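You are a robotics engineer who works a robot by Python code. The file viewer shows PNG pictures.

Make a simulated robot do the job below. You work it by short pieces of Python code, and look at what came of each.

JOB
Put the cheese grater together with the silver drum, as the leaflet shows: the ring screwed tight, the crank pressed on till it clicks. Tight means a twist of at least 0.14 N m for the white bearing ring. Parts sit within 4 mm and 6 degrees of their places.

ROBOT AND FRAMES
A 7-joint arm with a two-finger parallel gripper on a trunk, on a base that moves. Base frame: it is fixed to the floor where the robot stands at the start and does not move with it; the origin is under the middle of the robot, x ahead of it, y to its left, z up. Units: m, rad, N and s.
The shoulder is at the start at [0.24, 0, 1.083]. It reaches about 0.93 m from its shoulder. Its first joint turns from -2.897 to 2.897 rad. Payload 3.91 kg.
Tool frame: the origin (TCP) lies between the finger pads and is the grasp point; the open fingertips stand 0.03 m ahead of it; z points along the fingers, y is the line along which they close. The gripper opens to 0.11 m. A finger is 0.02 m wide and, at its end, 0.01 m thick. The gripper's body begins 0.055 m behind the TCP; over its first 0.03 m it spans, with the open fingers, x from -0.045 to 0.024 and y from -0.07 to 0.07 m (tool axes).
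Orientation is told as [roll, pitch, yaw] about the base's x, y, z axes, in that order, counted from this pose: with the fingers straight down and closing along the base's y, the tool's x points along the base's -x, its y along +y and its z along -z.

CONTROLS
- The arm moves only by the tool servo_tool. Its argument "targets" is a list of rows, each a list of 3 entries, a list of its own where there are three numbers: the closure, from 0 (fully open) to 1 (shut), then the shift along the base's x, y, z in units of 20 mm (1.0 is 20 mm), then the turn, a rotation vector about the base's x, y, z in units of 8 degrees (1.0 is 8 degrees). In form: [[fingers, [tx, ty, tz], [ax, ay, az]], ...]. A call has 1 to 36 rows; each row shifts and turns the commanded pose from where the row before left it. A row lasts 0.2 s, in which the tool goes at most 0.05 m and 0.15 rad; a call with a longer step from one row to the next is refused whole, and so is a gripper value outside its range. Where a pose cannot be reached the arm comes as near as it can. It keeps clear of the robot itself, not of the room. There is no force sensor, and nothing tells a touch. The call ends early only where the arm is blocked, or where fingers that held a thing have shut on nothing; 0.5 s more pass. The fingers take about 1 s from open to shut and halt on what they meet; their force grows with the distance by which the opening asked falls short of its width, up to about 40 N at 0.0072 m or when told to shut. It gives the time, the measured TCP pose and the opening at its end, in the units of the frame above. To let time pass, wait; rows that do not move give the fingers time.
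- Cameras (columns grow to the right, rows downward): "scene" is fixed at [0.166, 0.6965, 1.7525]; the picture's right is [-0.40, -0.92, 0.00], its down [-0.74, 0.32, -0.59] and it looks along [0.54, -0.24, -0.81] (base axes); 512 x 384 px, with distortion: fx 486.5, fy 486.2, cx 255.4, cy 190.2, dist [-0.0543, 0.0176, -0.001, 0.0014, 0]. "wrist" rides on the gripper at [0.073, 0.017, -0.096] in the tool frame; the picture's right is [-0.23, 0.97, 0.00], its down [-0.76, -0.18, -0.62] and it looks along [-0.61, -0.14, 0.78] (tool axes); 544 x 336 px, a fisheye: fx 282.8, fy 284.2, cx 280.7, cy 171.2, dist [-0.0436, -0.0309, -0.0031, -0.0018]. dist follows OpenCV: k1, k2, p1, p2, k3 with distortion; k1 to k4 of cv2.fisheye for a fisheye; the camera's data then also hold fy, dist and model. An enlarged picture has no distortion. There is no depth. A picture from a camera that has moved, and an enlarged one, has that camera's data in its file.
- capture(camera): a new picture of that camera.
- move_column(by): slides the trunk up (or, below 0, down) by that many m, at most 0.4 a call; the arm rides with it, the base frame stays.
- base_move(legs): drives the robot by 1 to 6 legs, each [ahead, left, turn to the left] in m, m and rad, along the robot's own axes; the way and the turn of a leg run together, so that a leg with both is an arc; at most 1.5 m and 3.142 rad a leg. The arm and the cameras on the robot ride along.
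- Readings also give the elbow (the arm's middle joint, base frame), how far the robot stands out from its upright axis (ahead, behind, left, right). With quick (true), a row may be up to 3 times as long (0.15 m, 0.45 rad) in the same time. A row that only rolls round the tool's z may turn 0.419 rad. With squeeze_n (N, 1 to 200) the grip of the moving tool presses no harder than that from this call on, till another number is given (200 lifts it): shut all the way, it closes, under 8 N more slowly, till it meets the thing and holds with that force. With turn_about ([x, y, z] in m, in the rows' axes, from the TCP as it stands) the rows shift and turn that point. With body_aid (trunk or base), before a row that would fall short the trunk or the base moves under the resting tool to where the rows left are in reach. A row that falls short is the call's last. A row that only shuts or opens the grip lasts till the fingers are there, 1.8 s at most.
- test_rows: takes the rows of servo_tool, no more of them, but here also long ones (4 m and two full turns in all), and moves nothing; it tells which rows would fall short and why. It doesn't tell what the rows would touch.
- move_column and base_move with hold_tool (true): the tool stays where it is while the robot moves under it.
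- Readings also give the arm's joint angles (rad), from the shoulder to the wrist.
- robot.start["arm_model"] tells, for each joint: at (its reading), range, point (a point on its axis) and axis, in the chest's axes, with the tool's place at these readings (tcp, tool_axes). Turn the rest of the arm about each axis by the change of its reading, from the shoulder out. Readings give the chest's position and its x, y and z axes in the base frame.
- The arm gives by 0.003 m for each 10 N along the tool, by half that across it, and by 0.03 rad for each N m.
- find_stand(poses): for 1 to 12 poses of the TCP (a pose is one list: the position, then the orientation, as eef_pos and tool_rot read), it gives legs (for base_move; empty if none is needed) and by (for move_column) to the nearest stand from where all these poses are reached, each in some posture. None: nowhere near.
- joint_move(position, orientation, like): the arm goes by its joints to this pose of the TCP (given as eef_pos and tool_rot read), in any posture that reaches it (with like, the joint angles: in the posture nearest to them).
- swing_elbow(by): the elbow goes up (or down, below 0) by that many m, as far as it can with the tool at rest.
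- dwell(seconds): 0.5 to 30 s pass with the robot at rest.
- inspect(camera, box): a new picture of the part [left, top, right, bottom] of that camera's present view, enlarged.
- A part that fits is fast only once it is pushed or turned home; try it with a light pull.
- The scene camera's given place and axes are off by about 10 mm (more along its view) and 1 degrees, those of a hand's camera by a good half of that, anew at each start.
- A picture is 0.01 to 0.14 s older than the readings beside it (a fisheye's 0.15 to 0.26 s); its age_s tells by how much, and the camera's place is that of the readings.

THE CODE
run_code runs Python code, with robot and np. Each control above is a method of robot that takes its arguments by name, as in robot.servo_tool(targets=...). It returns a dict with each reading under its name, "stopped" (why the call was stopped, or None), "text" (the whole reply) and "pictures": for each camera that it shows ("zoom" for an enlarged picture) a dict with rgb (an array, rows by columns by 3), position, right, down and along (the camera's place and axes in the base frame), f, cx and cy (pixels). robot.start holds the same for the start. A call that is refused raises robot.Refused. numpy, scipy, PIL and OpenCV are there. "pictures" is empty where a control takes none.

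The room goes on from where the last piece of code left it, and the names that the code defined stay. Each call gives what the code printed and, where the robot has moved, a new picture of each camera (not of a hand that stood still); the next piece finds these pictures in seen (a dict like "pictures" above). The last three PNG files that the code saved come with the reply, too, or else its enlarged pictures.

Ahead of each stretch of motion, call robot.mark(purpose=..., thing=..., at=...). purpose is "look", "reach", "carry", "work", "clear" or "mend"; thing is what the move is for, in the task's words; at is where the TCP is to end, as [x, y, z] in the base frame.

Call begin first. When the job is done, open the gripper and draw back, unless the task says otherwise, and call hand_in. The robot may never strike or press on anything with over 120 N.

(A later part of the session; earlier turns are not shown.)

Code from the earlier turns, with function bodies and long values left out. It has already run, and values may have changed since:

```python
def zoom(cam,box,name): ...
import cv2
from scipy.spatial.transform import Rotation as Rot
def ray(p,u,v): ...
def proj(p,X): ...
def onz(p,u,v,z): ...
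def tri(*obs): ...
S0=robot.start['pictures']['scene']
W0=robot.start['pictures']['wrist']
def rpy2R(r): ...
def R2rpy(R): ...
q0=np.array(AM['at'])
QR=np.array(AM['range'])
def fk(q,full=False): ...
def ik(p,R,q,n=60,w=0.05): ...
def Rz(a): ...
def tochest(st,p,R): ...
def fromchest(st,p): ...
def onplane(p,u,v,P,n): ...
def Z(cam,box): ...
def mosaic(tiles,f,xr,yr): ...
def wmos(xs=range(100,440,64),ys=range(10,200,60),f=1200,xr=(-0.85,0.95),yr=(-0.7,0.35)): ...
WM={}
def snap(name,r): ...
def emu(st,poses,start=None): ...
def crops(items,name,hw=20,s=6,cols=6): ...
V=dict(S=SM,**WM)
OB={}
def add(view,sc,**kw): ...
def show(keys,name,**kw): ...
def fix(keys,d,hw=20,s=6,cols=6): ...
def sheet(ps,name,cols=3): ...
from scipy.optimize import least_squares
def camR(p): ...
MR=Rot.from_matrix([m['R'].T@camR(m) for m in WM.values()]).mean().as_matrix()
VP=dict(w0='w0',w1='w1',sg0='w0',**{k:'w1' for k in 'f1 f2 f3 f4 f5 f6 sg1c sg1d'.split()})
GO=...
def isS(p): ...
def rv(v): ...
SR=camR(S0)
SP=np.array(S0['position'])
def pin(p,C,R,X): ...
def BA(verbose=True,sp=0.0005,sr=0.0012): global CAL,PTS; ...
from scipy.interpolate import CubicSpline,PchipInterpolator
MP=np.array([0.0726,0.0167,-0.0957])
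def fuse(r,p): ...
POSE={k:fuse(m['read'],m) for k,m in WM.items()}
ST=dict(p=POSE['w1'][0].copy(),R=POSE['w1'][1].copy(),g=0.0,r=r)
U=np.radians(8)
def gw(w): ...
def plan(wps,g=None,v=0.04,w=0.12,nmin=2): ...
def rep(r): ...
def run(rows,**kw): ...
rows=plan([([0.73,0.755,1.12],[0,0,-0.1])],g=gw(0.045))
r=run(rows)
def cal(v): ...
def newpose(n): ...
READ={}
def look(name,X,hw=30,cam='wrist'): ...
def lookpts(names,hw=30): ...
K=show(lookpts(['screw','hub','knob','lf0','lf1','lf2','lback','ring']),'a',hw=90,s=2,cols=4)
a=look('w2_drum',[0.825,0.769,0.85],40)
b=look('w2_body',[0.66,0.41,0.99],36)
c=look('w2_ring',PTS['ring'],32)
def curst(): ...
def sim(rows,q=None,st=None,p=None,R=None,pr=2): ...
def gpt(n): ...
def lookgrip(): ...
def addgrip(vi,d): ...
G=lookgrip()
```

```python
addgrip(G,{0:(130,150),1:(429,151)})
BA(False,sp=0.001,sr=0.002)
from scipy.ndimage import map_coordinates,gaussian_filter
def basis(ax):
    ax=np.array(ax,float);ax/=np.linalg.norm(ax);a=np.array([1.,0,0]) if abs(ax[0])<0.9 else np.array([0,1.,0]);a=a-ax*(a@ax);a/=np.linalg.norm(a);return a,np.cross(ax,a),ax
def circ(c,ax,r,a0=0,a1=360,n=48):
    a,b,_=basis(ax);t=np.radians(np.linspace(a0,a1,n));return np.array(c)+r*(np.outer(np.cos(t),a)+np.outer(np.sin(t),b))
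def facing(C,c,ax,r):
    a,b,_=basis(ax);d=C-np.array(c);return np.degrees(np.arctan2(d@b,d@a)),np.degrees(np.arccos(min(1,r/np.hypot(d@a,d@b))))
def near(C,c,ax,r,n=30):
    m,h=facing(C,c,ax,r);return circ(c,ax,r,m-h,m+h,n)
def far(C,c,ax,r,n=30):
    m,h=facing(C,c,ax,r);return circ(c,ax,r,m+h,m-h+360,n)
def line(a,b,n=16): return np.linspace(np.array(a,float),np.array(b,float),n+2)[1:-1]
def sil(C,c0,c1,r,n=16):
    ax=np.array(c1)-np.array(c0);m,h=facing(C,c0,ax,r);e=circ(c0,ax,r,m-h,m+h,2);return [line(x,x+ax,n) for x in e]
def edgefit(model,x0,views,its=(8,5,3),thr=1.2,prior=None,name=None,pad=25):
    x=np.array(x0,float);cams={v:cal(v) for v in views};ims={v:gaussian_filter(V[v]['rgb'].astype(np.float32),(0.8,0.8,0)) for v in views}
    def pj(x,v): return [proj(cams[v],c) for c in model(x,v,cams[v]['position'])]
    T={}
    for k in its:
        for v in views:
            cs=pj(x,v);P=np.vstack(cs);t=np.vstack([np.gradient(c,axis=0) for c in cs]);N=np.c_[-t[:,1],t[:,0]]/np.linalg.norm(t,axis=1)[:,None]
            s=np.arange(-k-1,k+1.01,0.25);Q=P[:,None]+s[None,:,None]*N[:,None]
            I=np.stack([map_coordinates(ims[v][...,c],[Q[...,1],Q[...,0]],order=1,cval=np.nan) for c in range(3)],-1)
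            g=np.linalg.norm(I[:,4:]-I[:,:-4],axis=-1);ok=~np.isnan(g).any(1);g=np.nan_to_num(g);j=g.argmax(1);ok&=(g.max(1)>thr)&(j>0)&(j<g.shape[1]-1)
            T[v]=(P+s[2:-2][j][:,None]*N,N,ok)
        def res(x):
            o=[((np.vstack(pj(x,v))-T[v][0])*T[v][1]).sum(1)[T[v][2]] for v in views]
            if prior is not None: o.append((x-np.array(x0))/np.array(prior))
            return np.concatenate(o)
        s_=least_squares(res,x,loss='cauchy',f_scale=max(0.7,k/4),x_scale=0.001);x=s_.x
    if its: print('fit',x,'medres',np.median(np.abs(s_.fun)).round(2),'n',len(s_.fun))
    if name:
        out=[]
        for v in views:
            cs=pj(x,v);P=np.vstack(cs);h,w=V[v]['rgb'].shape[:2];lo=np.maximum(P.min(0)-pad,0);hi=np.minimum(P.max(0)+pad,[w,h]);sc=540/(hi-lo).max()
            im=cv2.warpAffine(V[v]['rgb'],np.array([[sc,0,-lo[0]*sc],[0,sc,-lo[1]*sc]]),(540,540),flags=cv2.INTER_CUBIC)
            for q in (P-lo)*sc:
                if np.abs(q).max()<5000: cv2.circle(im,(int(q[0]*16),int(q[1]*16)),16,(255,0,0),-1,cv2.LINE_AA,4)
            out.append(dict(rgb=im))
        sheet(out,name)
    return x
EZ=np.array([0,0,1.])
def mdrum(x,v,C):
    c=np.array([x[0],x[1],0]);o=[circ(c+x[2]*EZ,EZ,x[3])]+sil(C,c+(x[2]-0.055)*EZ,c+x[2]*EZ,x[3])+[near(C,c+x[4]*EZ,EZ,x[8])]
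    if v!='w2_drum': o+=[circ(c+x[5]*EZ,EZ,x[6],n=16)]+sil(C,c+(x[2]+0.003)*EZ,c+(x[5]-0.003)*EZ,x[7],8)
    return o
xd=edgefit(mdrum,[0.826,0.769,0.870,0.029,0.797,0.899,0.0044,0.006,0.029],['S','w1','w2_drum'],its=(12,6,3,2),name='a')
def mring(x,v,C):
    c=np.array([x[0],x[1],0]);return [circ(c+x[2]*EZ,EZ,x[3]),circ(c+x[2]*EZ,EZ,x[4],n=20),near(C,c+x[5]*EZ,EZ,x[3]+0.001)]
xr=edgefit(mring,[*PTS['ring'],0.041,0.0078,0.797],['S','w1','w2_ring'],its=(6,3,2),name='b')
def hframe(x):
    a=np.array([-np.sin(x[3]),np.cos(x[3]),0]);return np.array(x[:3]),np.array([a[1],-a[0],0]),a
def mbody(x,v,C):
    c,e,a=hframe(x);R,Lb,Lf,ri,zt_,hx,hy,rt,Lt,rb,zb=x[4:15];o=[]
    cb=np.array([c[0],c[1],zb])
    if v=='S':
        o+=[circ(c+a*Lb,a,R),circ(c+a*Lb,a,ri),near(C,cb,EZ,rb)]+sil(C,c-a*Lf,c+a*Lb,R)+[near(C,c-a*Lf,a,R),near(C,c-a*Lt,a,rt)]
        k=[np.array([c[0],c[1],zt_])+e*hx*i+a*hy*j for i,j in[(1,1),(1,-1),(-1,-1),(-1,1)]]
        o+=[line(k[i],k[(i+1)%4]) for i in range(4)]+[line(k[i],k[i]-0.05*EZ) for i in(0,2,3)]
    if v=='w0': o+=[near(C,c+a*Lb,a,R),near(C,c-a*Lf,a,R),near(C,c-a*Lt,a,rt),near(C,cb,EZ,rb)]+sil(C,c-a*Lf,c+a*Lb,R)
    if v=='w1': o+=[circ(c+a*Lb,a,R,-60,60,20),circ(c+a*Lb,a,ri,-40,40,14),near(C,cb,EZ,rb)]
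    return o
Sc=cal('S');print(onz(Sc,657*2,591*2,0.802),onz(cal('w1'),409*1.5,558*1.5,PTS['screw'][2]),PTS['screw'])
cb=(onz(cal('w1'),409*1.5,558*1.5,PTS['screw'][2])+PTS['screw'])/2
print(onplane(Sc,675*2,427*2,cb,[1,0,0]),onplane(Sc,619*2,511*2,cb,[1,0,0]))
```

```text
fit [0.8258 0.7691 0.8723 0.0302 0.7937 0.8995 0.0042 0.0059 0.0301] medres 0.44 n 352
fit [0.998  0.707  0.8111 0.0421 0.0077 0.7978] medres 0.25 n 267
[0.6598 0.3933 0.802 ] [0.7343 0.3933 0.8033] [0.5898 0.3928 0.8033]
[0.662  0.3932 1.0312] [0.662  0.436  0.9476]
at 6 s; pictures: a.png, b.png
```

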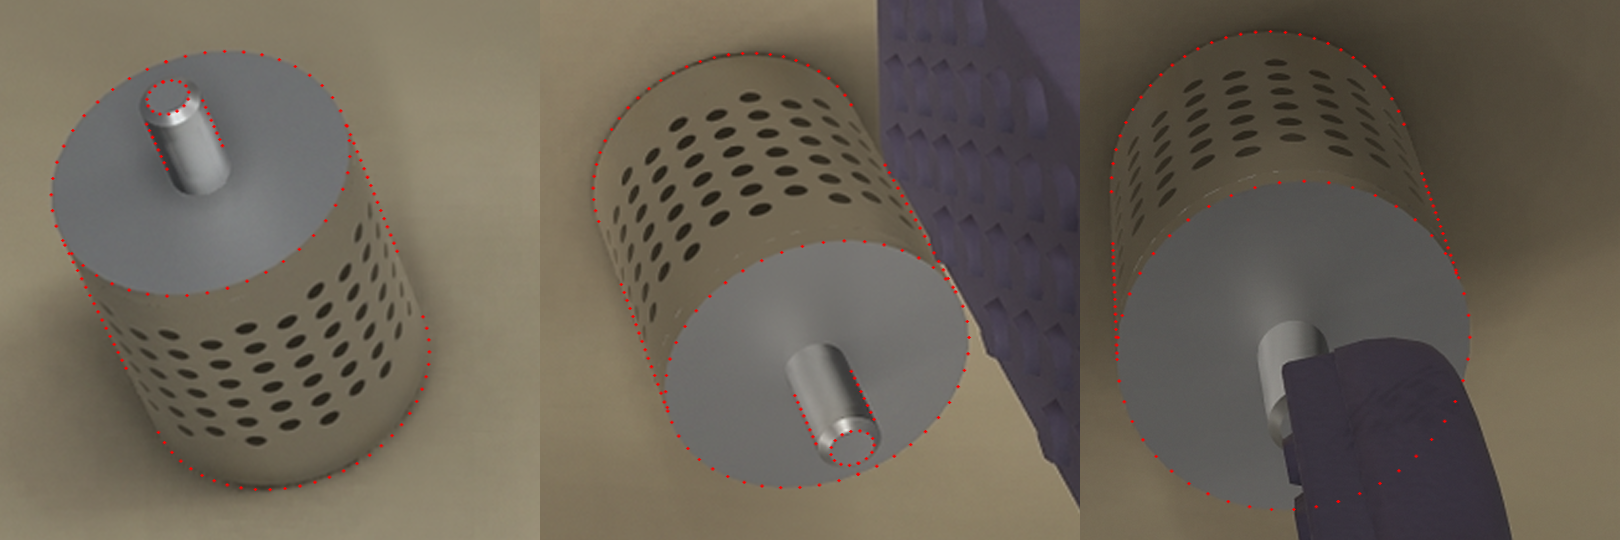

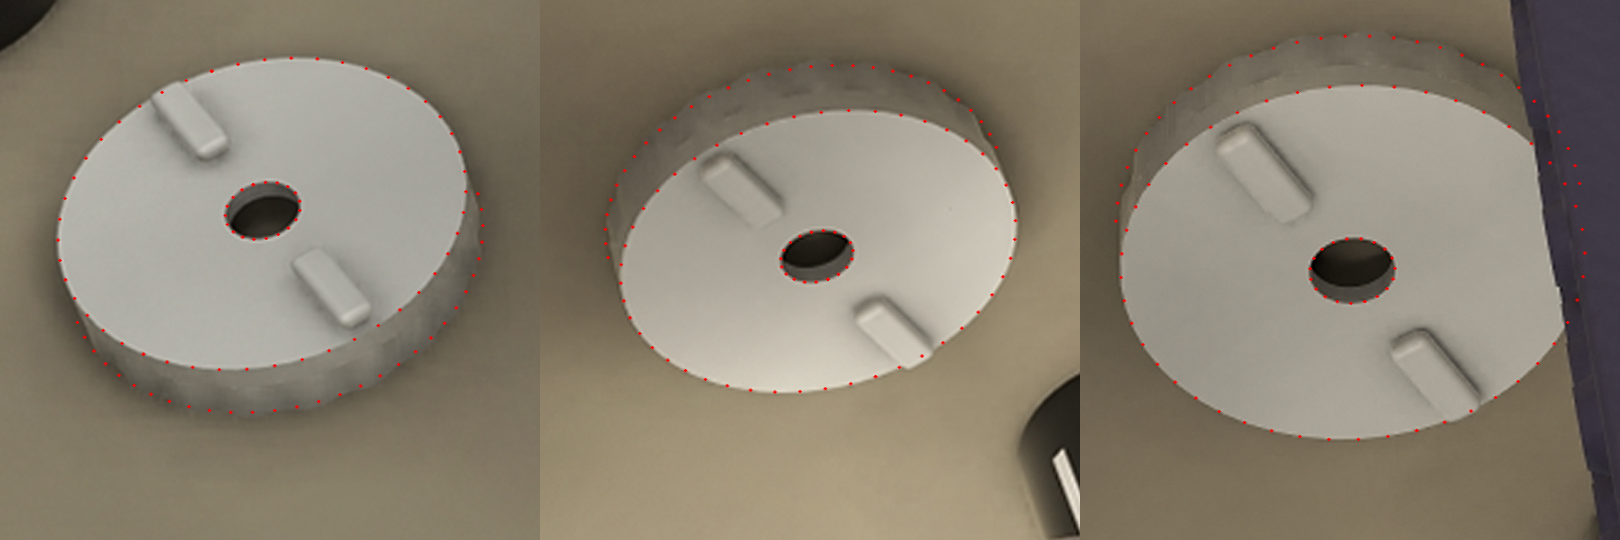

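```python
xb=edgefit(mbody,[0.662,0.393,0.9476,0.003,0.037,0.043,0.04,0.027,1.031,0.0245,0.0245,0.037,0.052,0.062,0.795],['S','w0','w1'],its=(14,10,6,3,2),name='a')
def swing(q,dz,st):
    q=np.array(q);p,R=fk(q);z0=fk(q,True)[2][3][2]
    for k in range(400):
        pp,RR,ps,axs=fk(q,True)
        if (ps[3][2]-z0)*np.sign(dz)>=abs(dz): break
        J=np.vstack([np.cross(axs,pp-ps).T,axs.T]);n=np.linalg.svd(J)[2][-1]
        if (fk(q+n*1e-3,True)[2][3][2]-ps[3][2])*dz<0: n=-n
        q2=q+n*0.01
        if (q2<QR[:,0]).any() or (q2>QR[:,1]).any(): break
        q=ik(p,R,q2,3,0)[0]
    print('swing',q.round(2),fromchest(st,fk(q,True)[2][3]));return q
st=curst()
q=sim(plan([([0.826,0.769,0.985],None)]),pr=20)
q=swing(q,0.09,st)
sim([[0,[0,0,-1],[0,0,0]]]*4,q,st,np.array([0.826,0.769,0.985]),pr=20);
```

```text
fit [ 0.6624  0.3928  0.947  -0.0018  0.0361  0.0441  0.0402  0.0259  1.0295  0.023   0.026   0.0425  0.0394  0.0617  0.7956] medres 0.25 n 425
0 [0.739 0.756 1.108] [-0.3   1.87 -1.27  1.55 -1.27  1.87 -1.36] elb [0.743 0.413 1.198] 0.0 0.0
5 [0.826 0.769 0.985] [-0.31  1.7  -1.44  1.41 -1.46  1.72 -1.56] elb [0.758 0.418 1.134] 0.0 0.0
swing [-0.32  2.   -1.8   1.41 -1.11  1.43 -1.65] [0.7319 0.4215 1.2245]
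0 [0.826 0.769 0.965] [-0.32  1.97 -1.82  1.42 -1.13  1.4  -1.64] elb [0.735 0.422 1.216] 0.0 0.0
3 [0.826 0.769 0.905] [-0.34  1.9  -1.89  1.45 -1.19  1.31 -1.61] elb [0.744 0.426 1.189] 0.0 0.0
at 6 s; pictures: a.png
```

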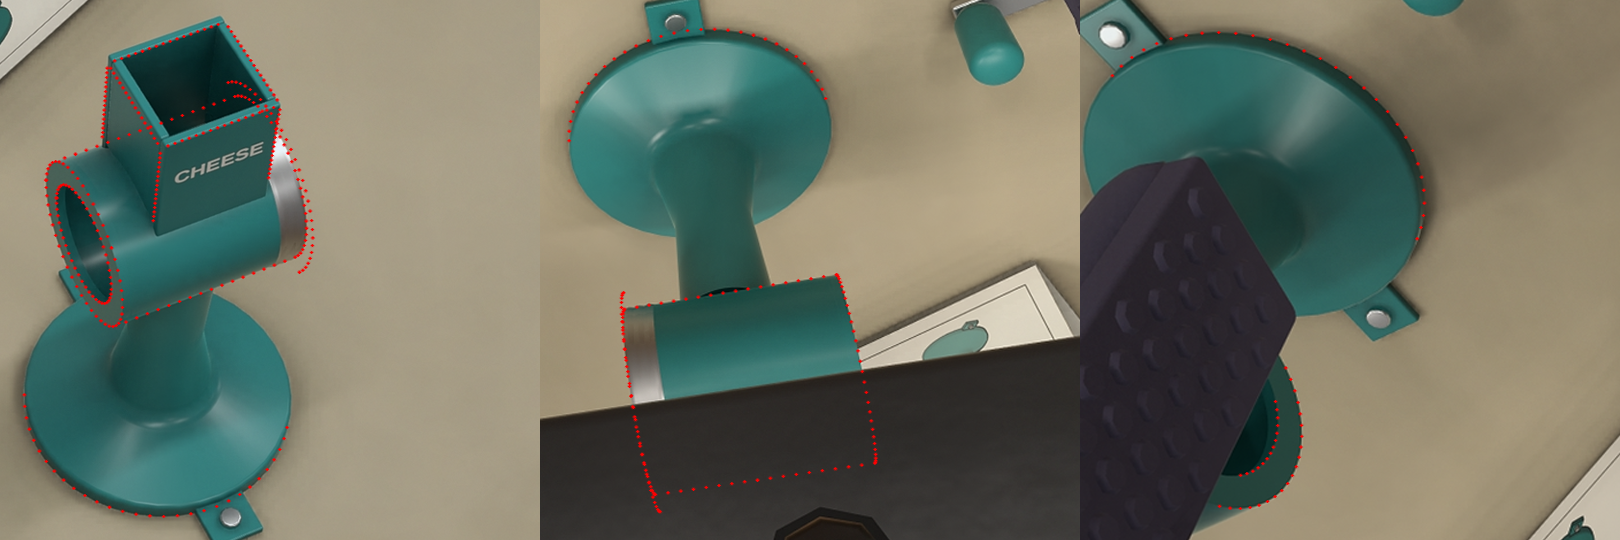

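```python
r=robot.swing_elbow(by=0.07);rep(r);ST['r']=r
r=run(plan([([0.820,0.768,1.0],None),([0.8255,0.7692,0.95],None)]))
newpose('w3')
K=show(lookpts(['shaft','ring','lback','lf0','lf2']),'a',hw=90,s=2,cols=4)
G=lookgrip()
a=look('w3_drum',[0.826,0.769,0.86],75);sheet([a,V['w3_shaft']],'b')
```

```text
t 6.9 stop None pos [0.7316, 0.7539, 1.1197] rot [-0.002, -0.003, -0.103] grip 0.0454 
  q [-0.251, 2.105, -1.463, 1.546, -1.038, 1.677, -1.436] elbow [0.7121, 0.3974, 1.2696] chest [0.3068, 0.3888, 1.0826]
t 8.6 stop None pos [0.8261, 0.7695, 0.9501] rot [0.0, -0.002, -0.102] grip 0.0454 
  q [-0.298, 1.759, -1.604, 1.431, -1.381, 1.566, -1.567] elbow [0.7557, 0.4135, 1.1496] chest [0.3062, 0.3893, 1.0829]
  cmd [0.8255 0.7692 0.95  ] [ 0.   0.  -0.1] meas-cmd [ 0.0004  0.0002 -0.0008] [ 0.0002 -0.0014 -0.0025]
at 9 s; pictures: scene, wrist, a.png, c.png, b.png
```

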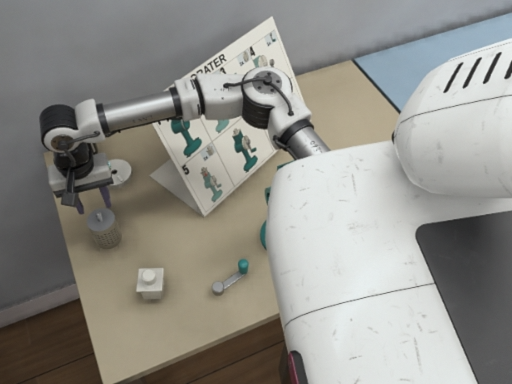

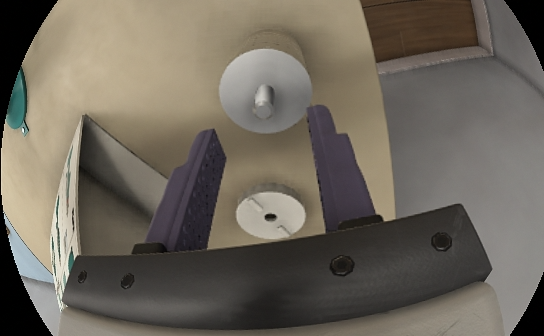

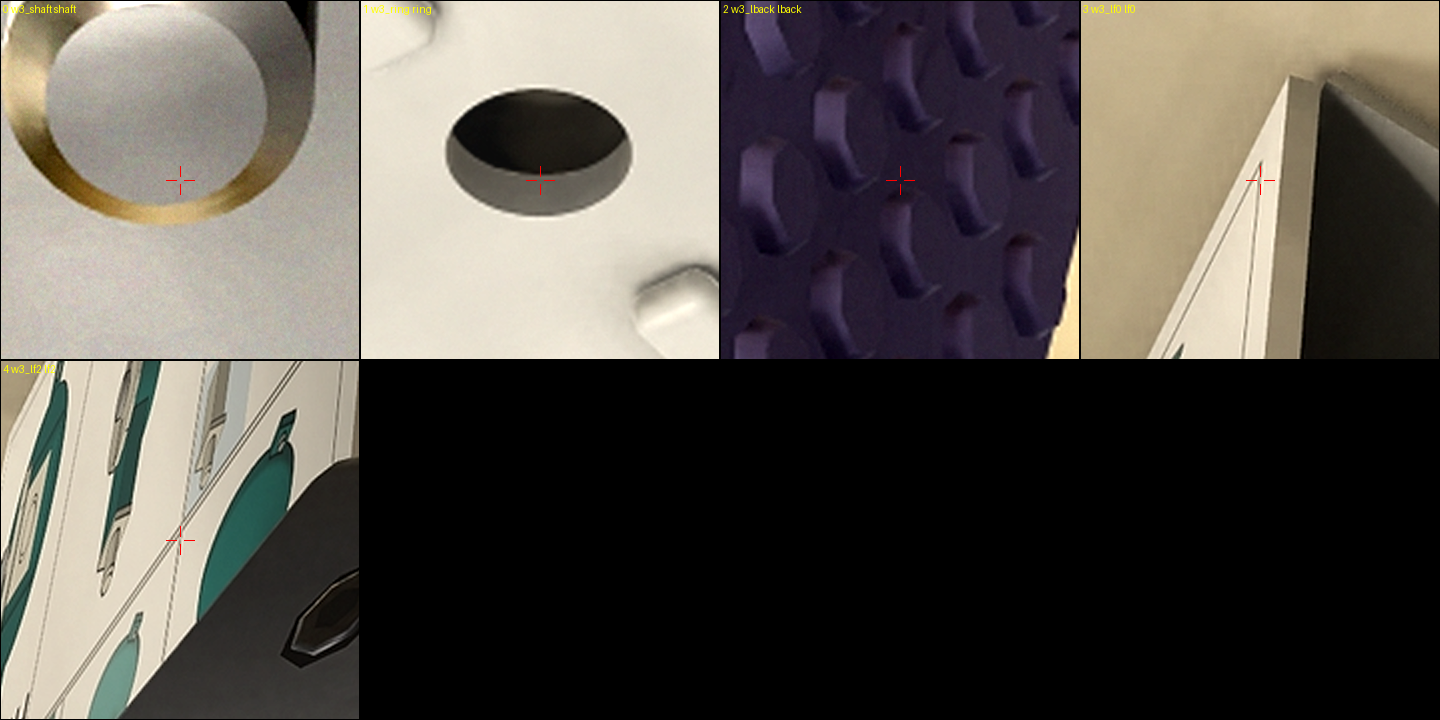

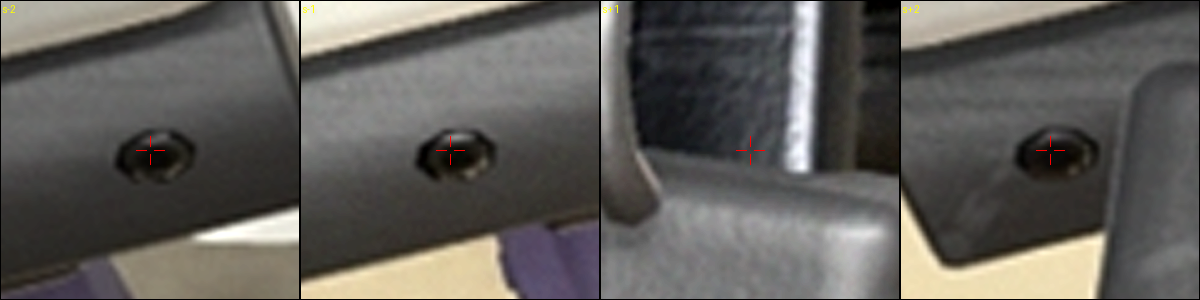

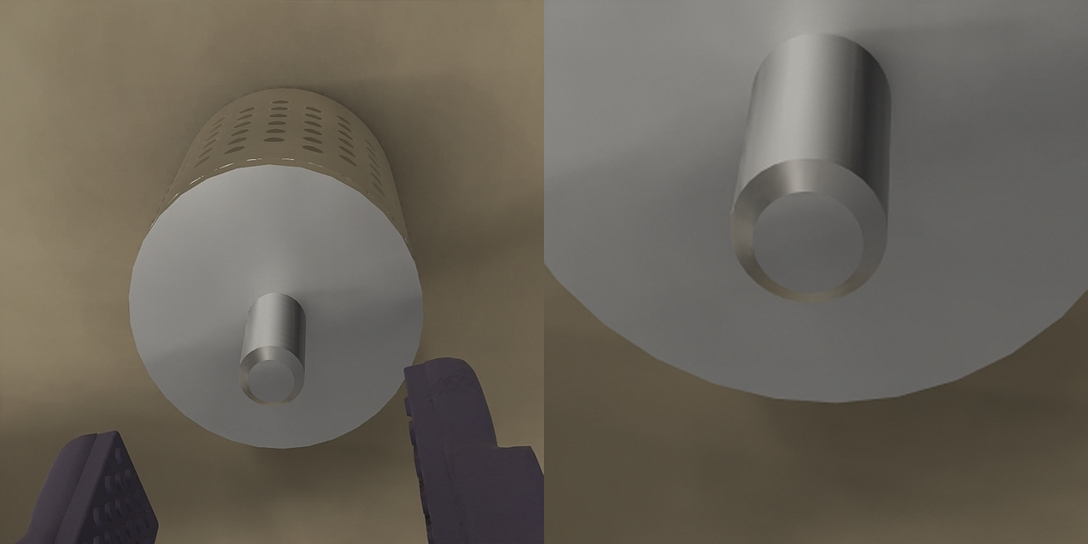

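```python
fix(K,{0:(156.5,105),1:(539,152),2:None,3:(1261,161),4:(181,529)},hw=90,s=2,cols=4)
addgrip(G,{0:(156,157),1:(456,156),3:(1056,154)})
BA(sp=0.0008,sr=0.002)
xd=edgefit(mdrum,[*PTS['shaft'][:2],PTS['shaft'][2]-0.027,0.030,0.795,PTS['shaft'][2],0.0042,0.006,0.030],['S','w1','w2_drum','w3_drum'],its=(6,3,2),name='a')
a=Z('wrist',[0,70,60,170]);b=Z('wrist',[8,80,50,150]);sheet([a,b],'b')
```

```text
cost 25.882646474874676 n 85
[('S', 'shaft', array([-0.6,  2.2])), ('w3_sg', 's-2', array([ 0.1, -2.1])), ('w3_sg', 's-1', array([ 0.2, -1.9]))]
scene [-0.0029  0.0157  0.0032 -0.0114 -0.0018 -0.016 ] [0.0018 0.0014 0.0019 0.0016 0.0024 0.0016]
wrist [-0.0037  0.0072  0.0032 -0.0072  0.0063  0.0028] [0.0005 0.0001 0.0007 0.001  0.0026 0.0014]
g [ 0.0097  0.0558  0.03    0.023  -0.0645  0.0251  0.0459]
w0 [-0.0003 -0.0002  0.0001  0.0008  0.0003  0.0006]
w1 [ 0.0014  0.0001 -0.0008  0.0018  0.0003 -0.0007]
w2 [-0.0009  0.0004  0.0006  0.0001  0.0039  0.    ]
w3 [ 0.0001 -0.0003  0.     -0.0019 -0.0052  0.0007]
hub [0.5998 0.5888 0.8161] [0.0009 0.0007 0.0011]
knob [0.6549 0.7146 0.8733] [0.0013 0.0006 0.0024]
lback [0.9601 0.6304 0.7985] [0.0016 0.001  0.0021]
lf0 [0.7925 0.5416 0.8062] [0.001  0.0008 0.0012]
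lf1 [0.8347 0.4506 0.8064] [0.0011 0.001  0.0014]
lf2 [0.8942 0.4787 0.9206] [0.001  0.0009 0.0013]
p1 [0.6874 0.7283 0.8523] [0.0031 0.0008 0.0059]
p2 [0.6692 0.6808 0.8493] [0.0022 0.0009 0.0044]
p3 [0.6232 0.7004 0.8467] [0.0017 0.0008 0.0037]
p4 [0.6422 0.7479 0.8474] [0.001  0.0007 0.0016]
ring [0.9959 0.7077 0.8117] [0.0018 0.0009 0.0021]
screw [0.589  0.3933 0.8029] [0.0011 0.0009 0.0012]
shaft [0.8216 0.7696 0.9032] [0.0009 0.0006 0.0013]
tabA [0.5798 0.405  0.7992] [0.0012 0.001  0.0016]
tabB [0.5799 0.3813 0.7989] [0.0012 0.001  0.0016]
fit [0.8221 0.7694 0.8756 0.0295 0.7954 0.9027 0.0042 0.0059 0.0287] medres 0.75 n 445
at 9 s; pictures: a.png, b.png
```

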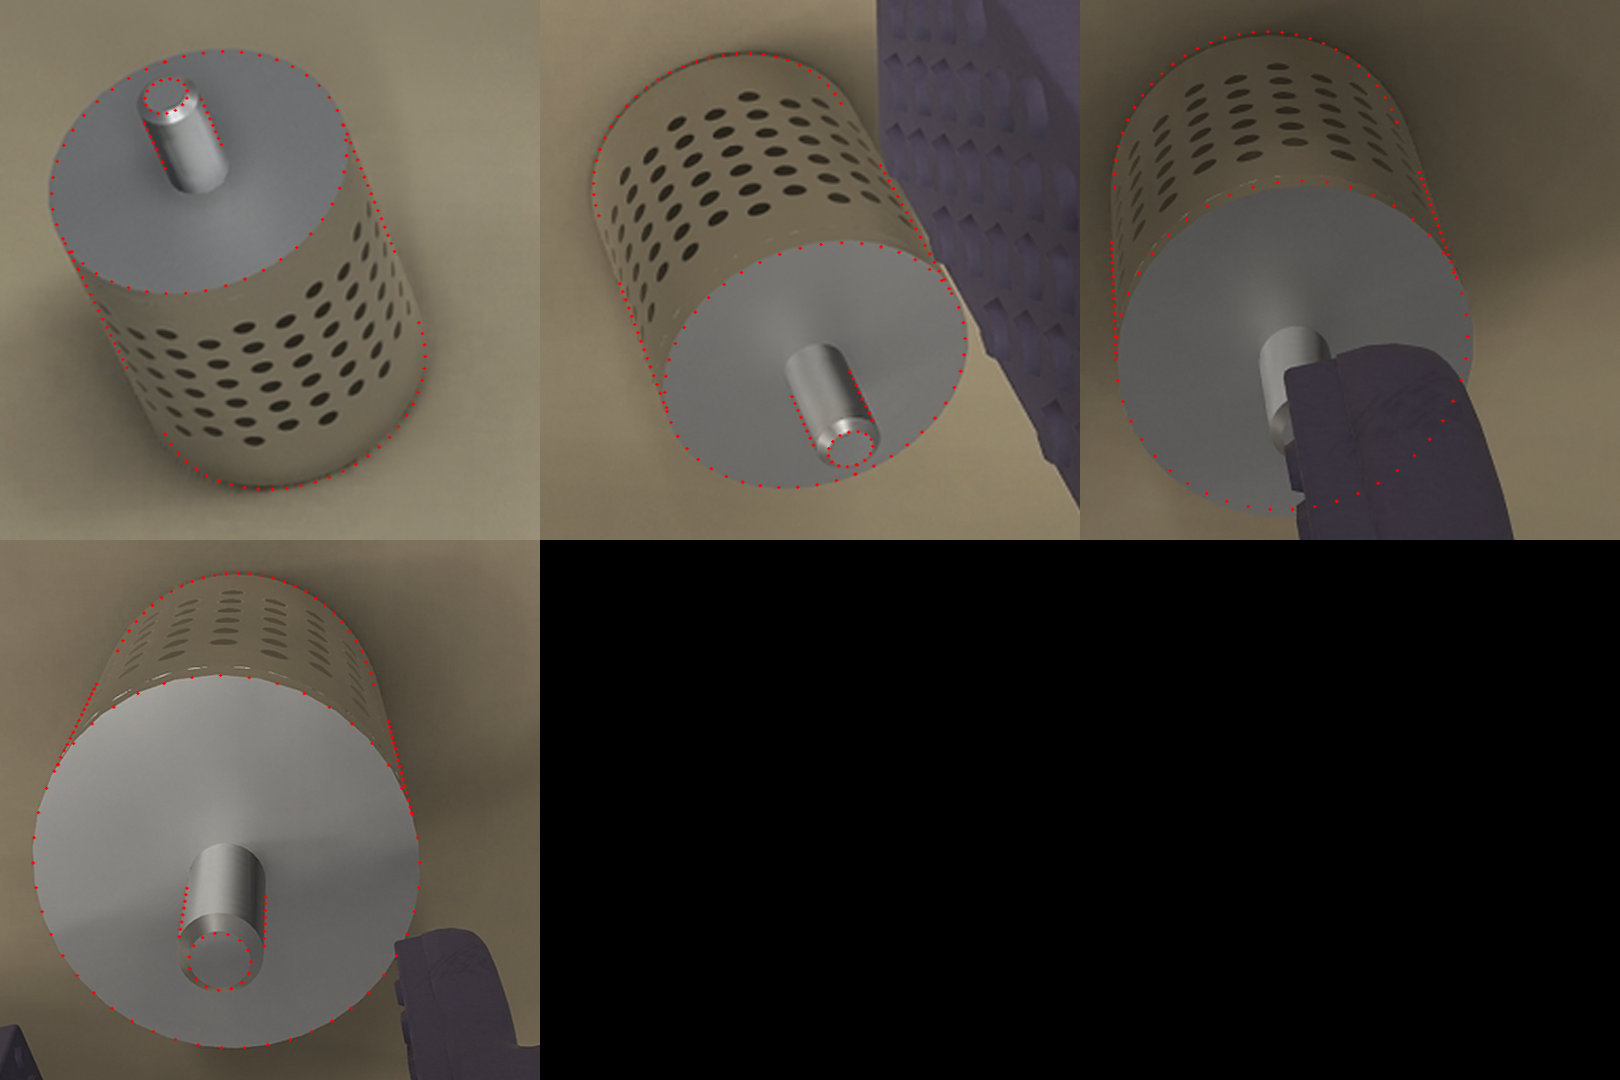

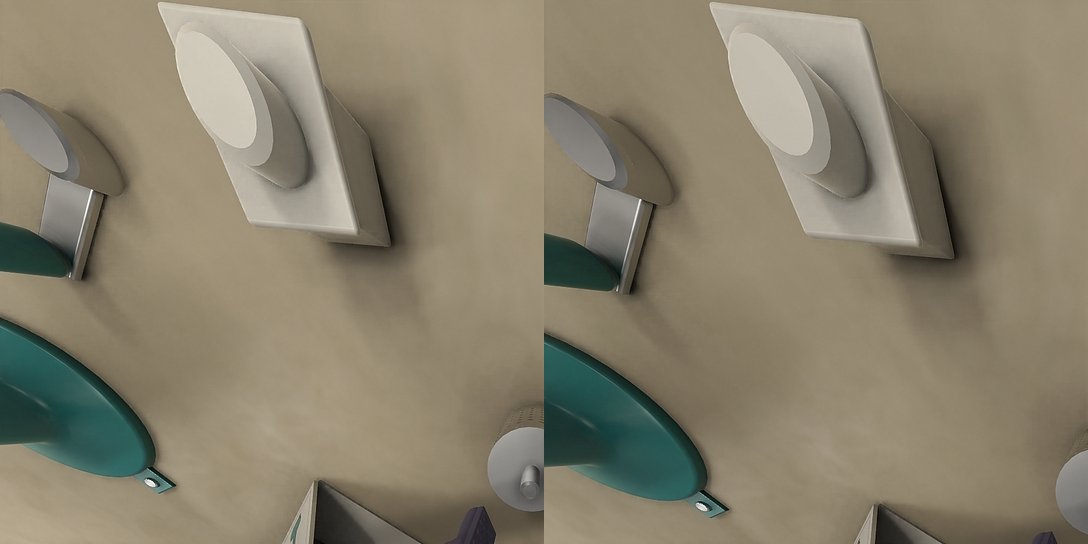

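```python
b['pose']='w3';V['w3_wide']=b;VP['w3_wide']='w3'
def cobs(v,n,rad,its=(6,3,2),name=None,ax=EZ):
    X=PTS[n] if (v,n) not in OB else onplane(cal(v),*OB[(v,n)],PTS[n],ax)
    a,b,_=basis(ax)
    x=edgefit(lambda x,v,C:[circ(X+a*x[0]+b*x[1],ax,x[2],n=60)],[0,0,rad],[v],its=its,name=name)
    uv=proj(cal(v),X+a*x[0]+b*x[1])[0];print('   ',v,n,uv-OB.get((v,n),uv));OB[(v,n)]=uv
OB[('w3_wide','knob')]=np.array([227.,93]);OB[('w3_wide','hub')]=np.array([34.,138])
OB[('w3_wide','screw2')]=np.array([157.,507]);OB[('w1','screw2')]=np.array([409*1.5,558*1.5]);PTS['screw2']=np.array([0.7335,0.3935,0.803])
RAD=dict(hub=0.0103,knob=0.0110,ring=0.0077,shaft=0.0042)
for (v,n) in list(OB):
    if n in RAD: cobs(v,n,RAD[n],its=(3,2,2))
OB[('w2_screw','screw2')]=proj(cal('w2_screw'),PTS['screw2'])[0]
K=show([k for k in OB if k[1]=='screw2'],'a')
```

```text
fit [0.     0.     0.0076] medres 0.24 n 60
    S ring [-0.0903 -0.0465]
fit [-0.0001  0.0001  0.0041] medres 0.25 n 59
    S shaft [-0.1458  0.33  ]
fit [0.0002 0.     0.011 ] medres 0.03 n 59
    S hub [-0.2433 -0.3991]
fit [0.0002 0.0001 0.011 ] medres 0.23 n 52
    S knob [-0.3827 -0.3399]
fit [ 0.0001 -0.      0.0077] medres 0.23 n 60
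    w1 ring [0.0643 0.1402]
fit [-0.0003  0.      0.0041] medres 0.25 n 58
    w1 shaft [-0.1342 -0.6216]
fit [ 0.0002 -0.0002  0.011 ] medres 0.02 n 60
    w1 hub [-0.1842  0.5711]
fit [ 0.0001 -0.0002  0.011 ] medres 0.19 n 60
    w1 knob [-0.3395  0.5494]
fit [ 0.0002 -0.0002  0.0111] medres 0.22 n 60
    w2_hub hub [-0.0199  1.1055]
fit [-0.0002  0.      0.0077] medres 0.24 n 60
    w2_ring ring [-0.1374 -0.4515]
fit [ 0.     -0.      0.0041] medres 0.22 n 60
    w3_shaft shaft [-0.449   0.2583]
fit [ 0.0001 -0.0001  0.0078] medres 0.24 n 60
    w3_ring ring [-0.3432  0.6924]
fit [ 0.0007 -0.0006  0.0109] medres 0.36 n 54
    w3_wide knob [0.986  4.6884]
fit [ 0.0006 -0.0007  0.0109] medres 0.18 n 50
    w3_wide hub [1.2424 3.1759]
at 9 s; pictures: a.png
```

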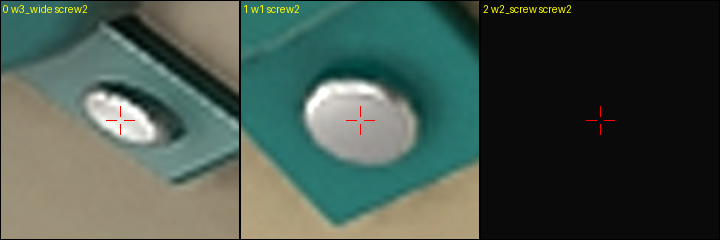

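```python
fix(K,{0:(121,118),1:(360,122),2:None})
def BA(verbose=True,sp=0.0008,sr=0.003,sf=1e-5,pts=False):
    global CAL,PTS
    names=sorted({k[1] for k in OB if sum(j[1]==k[1] for j in OB)>1});used={VP[k[0]] for k in OB if not isS(V[k[0]])}|{VP[g[0]] for g in GO};pn=[n for n in POSE if n in used]
    X0=[tri(*[(cal(k[0]),*OB[k]) for k in OB if k[1]==n])[0] for n in names]
    g0=np.array([0.01,0.0555,0.03,0.024,-0.063,0.03,0.05])
    x0=np.r_[np.zeros(12),g0,np.zeros(6*len(pn)),np.ravel(X0),0,0]
    def un(x):
        P={n:(POSE[n][0]+x[19+6*i:22+6*i],rv(x[22+6*i:25+6*i])@POSE[n][1]) for i,n in enumerate(pn)}
        return (SP+x[:3],rv(x[3:6])@SR),(MP+x[6:9],rv(x[9:12])@MR),x[12:19],P,dict(zip(names,x[19+6*len(pn):-2].reshape(-1,3)))
    def res(x,lab=None):
        S,M,g,P,X=un(x);o=[]
        def pr(v,Y):
            p=V[v]
            if isS(p): C,R=S;f=p['f']*(1+x[-2])
            else: t,R=P[VP[v]];C,R=t+R@M[0],R@M[1];f=p['f']*(1+x[-1])
            c=(Y-C)@R;return c[:2]/c[2]*f+[p['cx'],p['cy']]
        for (v,n),uv in OB.items():
            if n in X:
                o.append((pr(v,X[n])-uv)/(1.5 if n[0] in 'pt' else 0.5))
                if lab is not None: lab.append((v,n,o[-1].round(1)))
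        for v,n,u,w in GO:
            sg=lambda c:1 if c=='+' else -1
            L=[sg(n[1])*g[0],sg(n[2])*g[1],g[2]] if n[0]=='f' else [g[3],sg(n[1])*g[4+int(n[2])],g[4]]
            t,R=P[VP[v]];o.append((pr(v,t+R@L)-[u,w])/((1.5 if n[0]=='f' else 0.7) if isS(V[v]) else 3))
            if lab is not None: lab.append((v,n,o[-1].round(1)))
        o+=[x[:3]/0.012,x[3:6]/0.015,x[6:9]/0.006,x[9:12]/0.01,(g-g0)/[.0005,.0007,.0005,.002,.02,.02,.02],x[19:19+6*len(pn)]/np.tile([sp]*3+[sr]*3,len(pn)),x[-2:]/sf]
        return np.concatenate(o)
    s=least_squares(res,x0,x_scale=0.001,loss='soft_l1',f_scale=2);lab=[];res(s.x,lab)
    sd=np.sqrt(np.diag(np.linalg.inv(s.jac.T@s.jac)))
    S,M,g,P,PP=un(s.x);PTS.update(PP);CAL=dict(S=S,M=M,g=g,P=P)
    if verbose:
        print('cost',s.cost,'n',len(s.fun)-len(s.x));print([l for l in lab if np.abs(l[2]).max()>1.5])
        print('scene',s.x[:6],sd[:6]);print('wrist',s.x[6:12],sd[6:12]);print('g',g,'f',s.x[-2:],sd[-2:])
        for i,n in enumerate(pn): print(n,s.x[19+6*i:25+6*i])
        for i,n in enumerate(names):
            if pts is True or (pts and n in pts): print(n,PTS[n],sd[19+6*len(pn)+3*i:][:3])
BA(sf=0.01,pts=['shaft','ring','screw','screw2'])
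BA(sp=0.002,sr=0.004,pts=['shaft','ring','screw','screw2'])
BA(pts=['shaft','ring','screw','screw2'])
t,R=CAL['P']['w3'];print(R.T@(PTS['shaft']-t),t,R2rpy(R))
```

```text
cost 47.32575305921284 n 90
[('S', 'shaft', array([-0.7,  4.6])), ('S', 'hub', array([2.8, 1.5])), ('w1', 'shaft', array([ 1. , -2.9])), ('w2_hub', 'hub', array([0.9, 1.8])), ('w2_lf0', 'lf0', array([-0.9, -1.9])), ('w2_lf2', 'lf2', array([-1.9,  1.5])), ('w3_sg', 's-2', array([-0.1, -2.8])), ('w3_sg', 's-1', array([-0.1, -2.3]))]
scene [-0.0041  0.0159  0.003  -0.0118 -0.0033 -0.0157] [0.0027 0.0015 0.0027 0.0019 0.0025 0.0017]
wrist [-0.0032  0.0073  0.0029 -0.0072  0.0045  0.0027] [0.0005 0.0001 0.0007 0.0009 0.0029 0.0012]
g [ 0.0096  0.0558  0.03    0.0233 -0.0646  0.0252  0.0459] f [0.0013 0.0042] [0.0047 0.0036]
w0 [-0.0003 -0.0001  0.0001  0.0008  0.0009  0.0008]
w1 [ 0.001  -0.     -0.0006  0.0028  0.0003 -0.0006]
w2 [-0.0007  0.0003  0.0004  0.0002  0.0037 -0.0006]
w3 [ 0.0001 -0.0002  0.     -0.0019 -0.0055  0.0022]
ring [0.998  0.7073 0.8103] [0.0019 0.0009 0.0022]
screw [0.5903 0.3931 0.802 ] [0.0014 0.001  0.0013]
screw2 [0.7356 0.3928 0.8006] [0.0014 0.0012 0.0016]
shaft [0.8218 0.7695 0.9028] [0.0008 0.0007 0.0012]
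cost 44.64346776851926 n 90
[('S', 'shaft', array([-0.7,  4.8])), ('S', 'hub', array([2.5, 1.5])), ('w1', 'shaft', array([ 1., -3.])), ('w2_hub', 'hub', array([1. , 1.9])), ('w2_lf0', 'lf0', array([-0.9, -1.7])), ('w2_lf2', 'lf2', array([-2.1,  1.5])), ('w3_sg', 's-2', array([ 0.2, -3. ])), ('w3_sg', 's-1', array([ 0.1, -2.4]))]
scene [-0.004   0.0155  0.0024 -0.0116 -0.0036 -0.0157] [0.0033 0.0022 0.0033 0.0024 0.0042 0.0022]
wrist [-0.0034  0.0073  0.0032 -0.0068  0.0039  0.0031] [0.0006 0.0001 0.0008 0.0008 0.0044 0.0012]
g [ 0.0097  0.0559  0.03    0.0232 -0.0645  0.0252  0.046 ] f [-0.  0.] [0. 0.]
w0 [-0.0005 -0.0003  0.0002  0.0014  0.0011  0.001 ]
w1 [ 0.0016 -0.0001 -0.0013  0.0026  0.0005 -0.0007]
w2 [-0.0006  0.0003  0.0004  0.0001  0.0041 -0.0006]
w3 [-0.0003 -0.0002  0.0006 -0.0023 -0.0053  0.0021]
ring [0.9969 0.7074 0.8121] [0.0025 0.0015 0.0027]
screw [0.5897 0.3932 0.8029] [0.0019 0.0016 0.0019]
screw2 [0.7347 0.3932 0.8022] [0.0019 0.0017 0.002 ]
shaft [0.8214 0.7696 0.9036] [0.0016 0.0013 0.0017]
cost 48.90504487324823 n 90
[('S', 'shaft', array([-0.8,  4.5])), ('S', 'hub', array([2.8, 1.6])), ('w1', 'shaft', array([ 0.9, -2.8])), ('w2_hub', 'hub', array([1. , 1.8])), ('w2_lf0', 'lf0', array([-0.8, -1.7])), ('w2_lf2', 'lf2', array([-2.1,  1.6])), ('w3_sg', 's-2', array([ 0.1, -3. ])), ('w3_sg', 's-1', array([ 0. , -2.4]))]
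scene [-0.0035  0.0158  0.003  -0.0117 -0.0027 -0.016 ] [0.0019 0.0015 0.0019 0.0018 0.0025 0.0016]
wrist [-0.0035  0.0073  0.0032 -0.0068  0.0049  0.0032] [0.0005 0.0001 0.0007 0.0008 0.0029 0.0011]
g [ 0.0097  0.0559  0.03    0.0231 -0.0645  0.0252  0.046 ] f [-0.  0.] [0. 0.]
w0 [-0.0005 -0.0004  0.0002  0.0016  0.0007  0.001 ]
w1 [ 0.0015  0.0001 -0.001   0.0024  0.0004 -0.0009]
w2 [-0.0005  0.0004  0.0003 -0.0001  0.0041 -0.0009]
w3 [-0.0002 -0.0002  0.0004 -0.0026 -0.0053  0.0016]
ring [0.9966 0.7074 0.8119] [0.0017 0.0009 0.002 ]
screw [0.5894 0.3933 0.803 ] [0.0011 0.0009 0.0012]
screw2 [0.7344 0.3931 0.8021] [0.0012 0.0011 0.0013]
shaft [0.8214 0.7697 0.9034] [0.0008 0.0006 0.0011]
[0.0046 0.0001 0.0461] [0.8256 0.7692 0.9496] [-0.0017 -0.007  -0.1009]
at 9 s; pictures: none, as the robot has not moved
```

```python
for n in ['shaft','hub','knob']:
    v='s3_'+n;look(v,PTS[n],36,'scene');OB[(v,n)]=proj(cal(v),PTS[n])[0];cobs(v,n,RAD[n],its=(4,2,2))
    print(n,onz(cal(v),*OB[(v,n)],PTS[n][2])-onz(cal('S'),*OB[('S',n)],PTS[n][2]))
it=[]
for n in ['lf0','lf1','lf2','lback']:
    v='s3_'+n;look(v,PTS[n],36,'scene');it.append((n,V[v],*proj(cal(v),onz(cal('S'),*OB[('S',n)],0.8))[0]))
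crops(it,'a');sheet([V['s3_shaft'],V['s3_hub']],'b')
```

```text
fit [ 0.0013 -0.0003  0.0044] medres 0.4 n 58
    s3_shaft shaft [ 0.0332 -3.6563]
shaft [0.0003 0.0001 0.    ]
fit [0.0006 0.0004 0.011 ] medres 0.22 n 60
    s3_hub hub [-1.8165 -1.1456]
hub [ 0. -0.  0.]
fit [0.0001 0.0001 0.011 ] medres 0.21 n 60
    s3_knob knob [-0.4365 -0.1384]
knob [-0.0001 -0.      0.    ]
at 9 s; pictures: a.png, b.png
```

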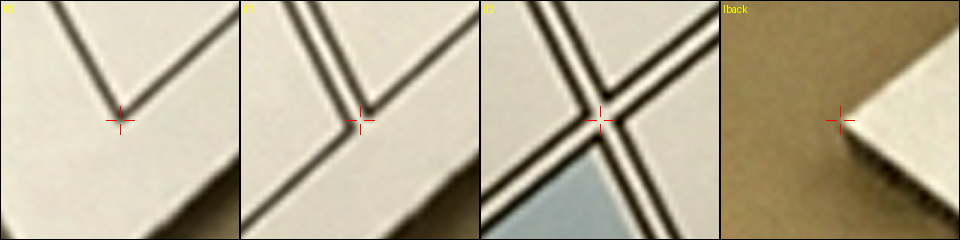

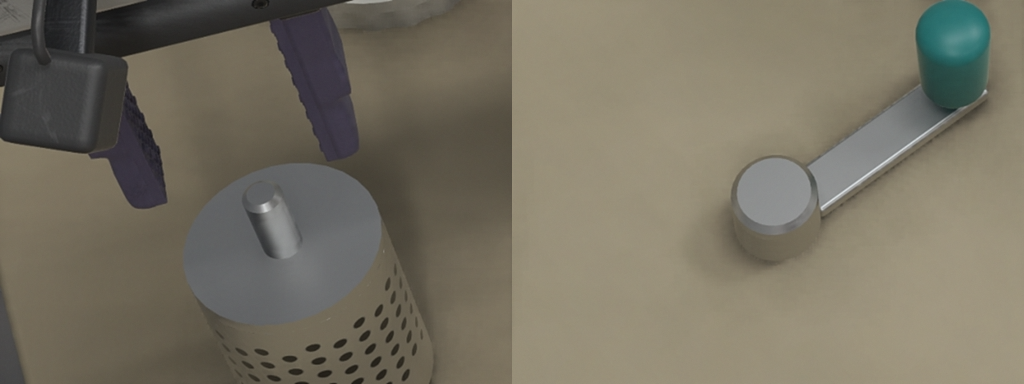

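```python
for n in ['shaft','hub','knob']: OB.pop(('s3_'+n,n))
GOs=list(GO);OBs=dict(OB)
print('no sg3');GO[:]=[g for g in GOs if g[0]!='w3_sg'];BA(sp=0.003,sr=0.006,pts=['shaft','ring']);GO[:]=GOs
print('no w3 shaft');OB.pop(('w3_shaft','shaft'));BA(pts=['shaft','ring']);print(proj(cal('w3_shaft'),PTS['shaft']),OBs[('w3_shaft','shaft')]);OB.update(OBs)
for v in ['S','w1','w2_drum','w3_drum']:
    x=edgefit(lambda x,v,C:[circ([x[0],x[1],0.8745],EZ,x[2],n=90)],[0.8228,0.7694,0.0298],[v],its=(10,5,2))
```

```text
no sg3
cost 13.337525272547815 n 84
[]
scene [-0.0035  0.0153  0.0016 -0.012  -0.0031 -0.0153] [0.0042 0.003  0.0044 0.0032 0.0052 0.003 ]
wrist [-0.0036  0.0074  0.0032 -0.0068  0.0057  0.0037] [0.0008 0.0002 0.0009 0.0008 0.0054 0.0012]
g [ 0.0096  0.0558  0.03    0.0229 -0.0645  0.0252  0.046 ] f [-0.  0.] [0. 0.]
w0 [-0.0004 -0.0004 -0.0001  0.0012 -0.0002  0.0018]
w1 [ 0.0014 -0.0003 -0.0019  0.0017 -0.0009 -0.0001]
w2 [-0.0016  0.0002  0.0005 -0.0001  0.0027  0.0017]
w3 [ 0.0009 -0.0003  0.0014  0.0005  0.0016  0.0003]
ring [0.9968 0.7073 0.811 ] [0.0031 0.0021 0.0032]
shaft [0.8238 0.769  0.9007] [0.0023 0.0018 0.0024]
no w3 shaft
cost 33.87966669046209 n 88
[('S', 'hub', array([1.9, 1.4])), ('w2_hub', 'hub', array([0.6, 1.9])), ('w2_lf0', 'lf0', array([-0.9, -2. ])), ('w3_lf0', 'lf0', array([0.4, 2.5])), ('w3_sg', 's-2', array([-0.1, -2. ]))]
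scene [-0.0032  0.0168  0.0036 -0.0126 -0.0023 -0.0171] [0.0019 0.0015 0.002  0.0018 0.0026 0.0016]
wrist [-0.0034  0.0074  0.003  -0.0067  0.0053  0.0031] [0.0005 0.0001 0.0007 0.0008 0.0029 0.0011]
g [ 0.0097  0.0559  0.03    0.0231 -0.0646  0.0253  0.0461] f [-0.  0.] [0. 0.]
w0 [-0.0005 -0.0005  0.0001  0.0008  0.0006  0.0003]
w1 [ 0.002   0.0002 -0.0013  0.0014  0.0005 -0.002 ]
w2 [-0.0003  0.0004  0.0005 -0.0001  0.0038 -0.0008]
w3 [-0.0004 -0.0002  0.0004 -0.0011 -0.0046  0.0041]
ring [1.     0.7066 0.8082] [0.0018 0.0009 0.002 ]
shaft [0.8276 0.7692 0.897 ] [0.0044 0.0007 0.0055]
[[289.544  278.4297]] [263.5268 242.7796]
fit [0.824 0.769 0.03 ] medres 0.19 n 88
fit [0.8236 0.769  0.03  ] medres 0.21 n 87
fit [0.8248 0.7694 0.03  ] medres 0.22 n 73
fit [0.822  0.7693 0.0298] medres 0.24 n 89
at 9 s; pictures: none, as the robot has not moved
```

```python
for n in ['w2','w3']:
    POSE[n+'s']=POSE[n];VP[n+'_sg']=n+'s'
BA(sp=0.001,sr=0.002,pts=['shaft','ring','screw','screw2','hub','knob'])
sh=PTS['shaft']
r=run(plan([([sh[0],sh[1],0.925],None),([sh[0],sh[1],0.908],None)],v=0.025,g=gw(0.03)))
r=run([[1,[0,0,0],[0,0,0]]])
newpose('w4')
a=look('w4_drum',[0.824,0.769,0.865],85);b=look('w4_s',[0.824,0.769,0.87],45,'scene');sheet([a,b],'a')
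```

```text
cost 19.402277015093972 n 90
[]
scene [-0.0031  0.0163  0.0028 -0.0127 -0.0024 -0.016 ] [0.0019 0.0013 0.002  0.0014 0.0025 0.0014]
wrist [-0.0036  0.0074  0.003  -0.0069  0.0065  0.0035] [0.0004 0.0001 0.0007 0.0008 0.0026 0.0011]
g [ 0.0096  0.0559  0.03    0.0229 -0.0646  0.0252  0.046 ] f [-0.  0.] [0. 0.]
w0 [-0.0004 -0.0003  0.0004  0.0007 -0.0004  0.001 ]
w1 [ 0.0017  0.     -0.0014  0.0009 -0.001  -0.001 ]
w2 [-0.0014  0.0001  0.0005 -0.0005  0.0017  0.0012]
w3 [ 0.0011 -0.0003  0.0013 -0.0003  0.0003 -0.0002]
w2s [-0.0001  0.0004 -0.0001 -0.0001 -0.     -0.0001]
w3s [-0.0006 -0.     -0.0008  0.0002 -0.0002 -0.0004]
hub [0.6002 0.5883 0.8163] [0.0009 0.0006 0.0011]
knob [0.6561 0.714  0.8718] [0.0008 0.0005 0.001 ]
ring [0.9971 0.7071 0.811 ] [0.0015 0.0008 0.0018]
screw [0.5893 0.3929 0.8031] [0.001  0.0009 0.0012]
screw2 [0.734  0.3932 0.8027] [0.0011 0.0011 0.0013]
shaft [0.8238 0.769  0.9012] [0.001  0.0006 0.0014]
t 9.9 stop None pos [0.8243, 0.7689, 0.9088] rot [0.0, -0.002, -0.102] grip 0.0305 
  q [-0.295, 1.709, -1.649, 1.456, -1.426, 1.51, -1.552] elbow [0.7615, 0.4115, 1.1266] chest [0.3061, 0.3893, 1.0829]
  cmd [0.8238 0.769  0.908 ] [ 0.   0.  -0.1] meas-cmd [-0.0004 -0.0003  0.0002] [-0.0003 -0.001  -0.0031]
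t 10.7 stop None pos [0.8243, 0.7689, 0.9087] rot [0.0, -0.001, -0.102] grip 0.0108 
  q [-0.295, 1.709, -1.649, 1.456, -1.426, 1.51, -1.552] elbow [0.7615, 0.4115, 1.1266] chest [0.3062, 0.3893, 1.0829]
  cmd [0.8238 0.769  0.908 ] [ 0.   0.  -0.1] meas-cmd [-0.0005 -0.0003  0.0001] [-0.0005 -0.0004 -0.0031]
at 11 s; pictures: scene, wrist, a.png
```

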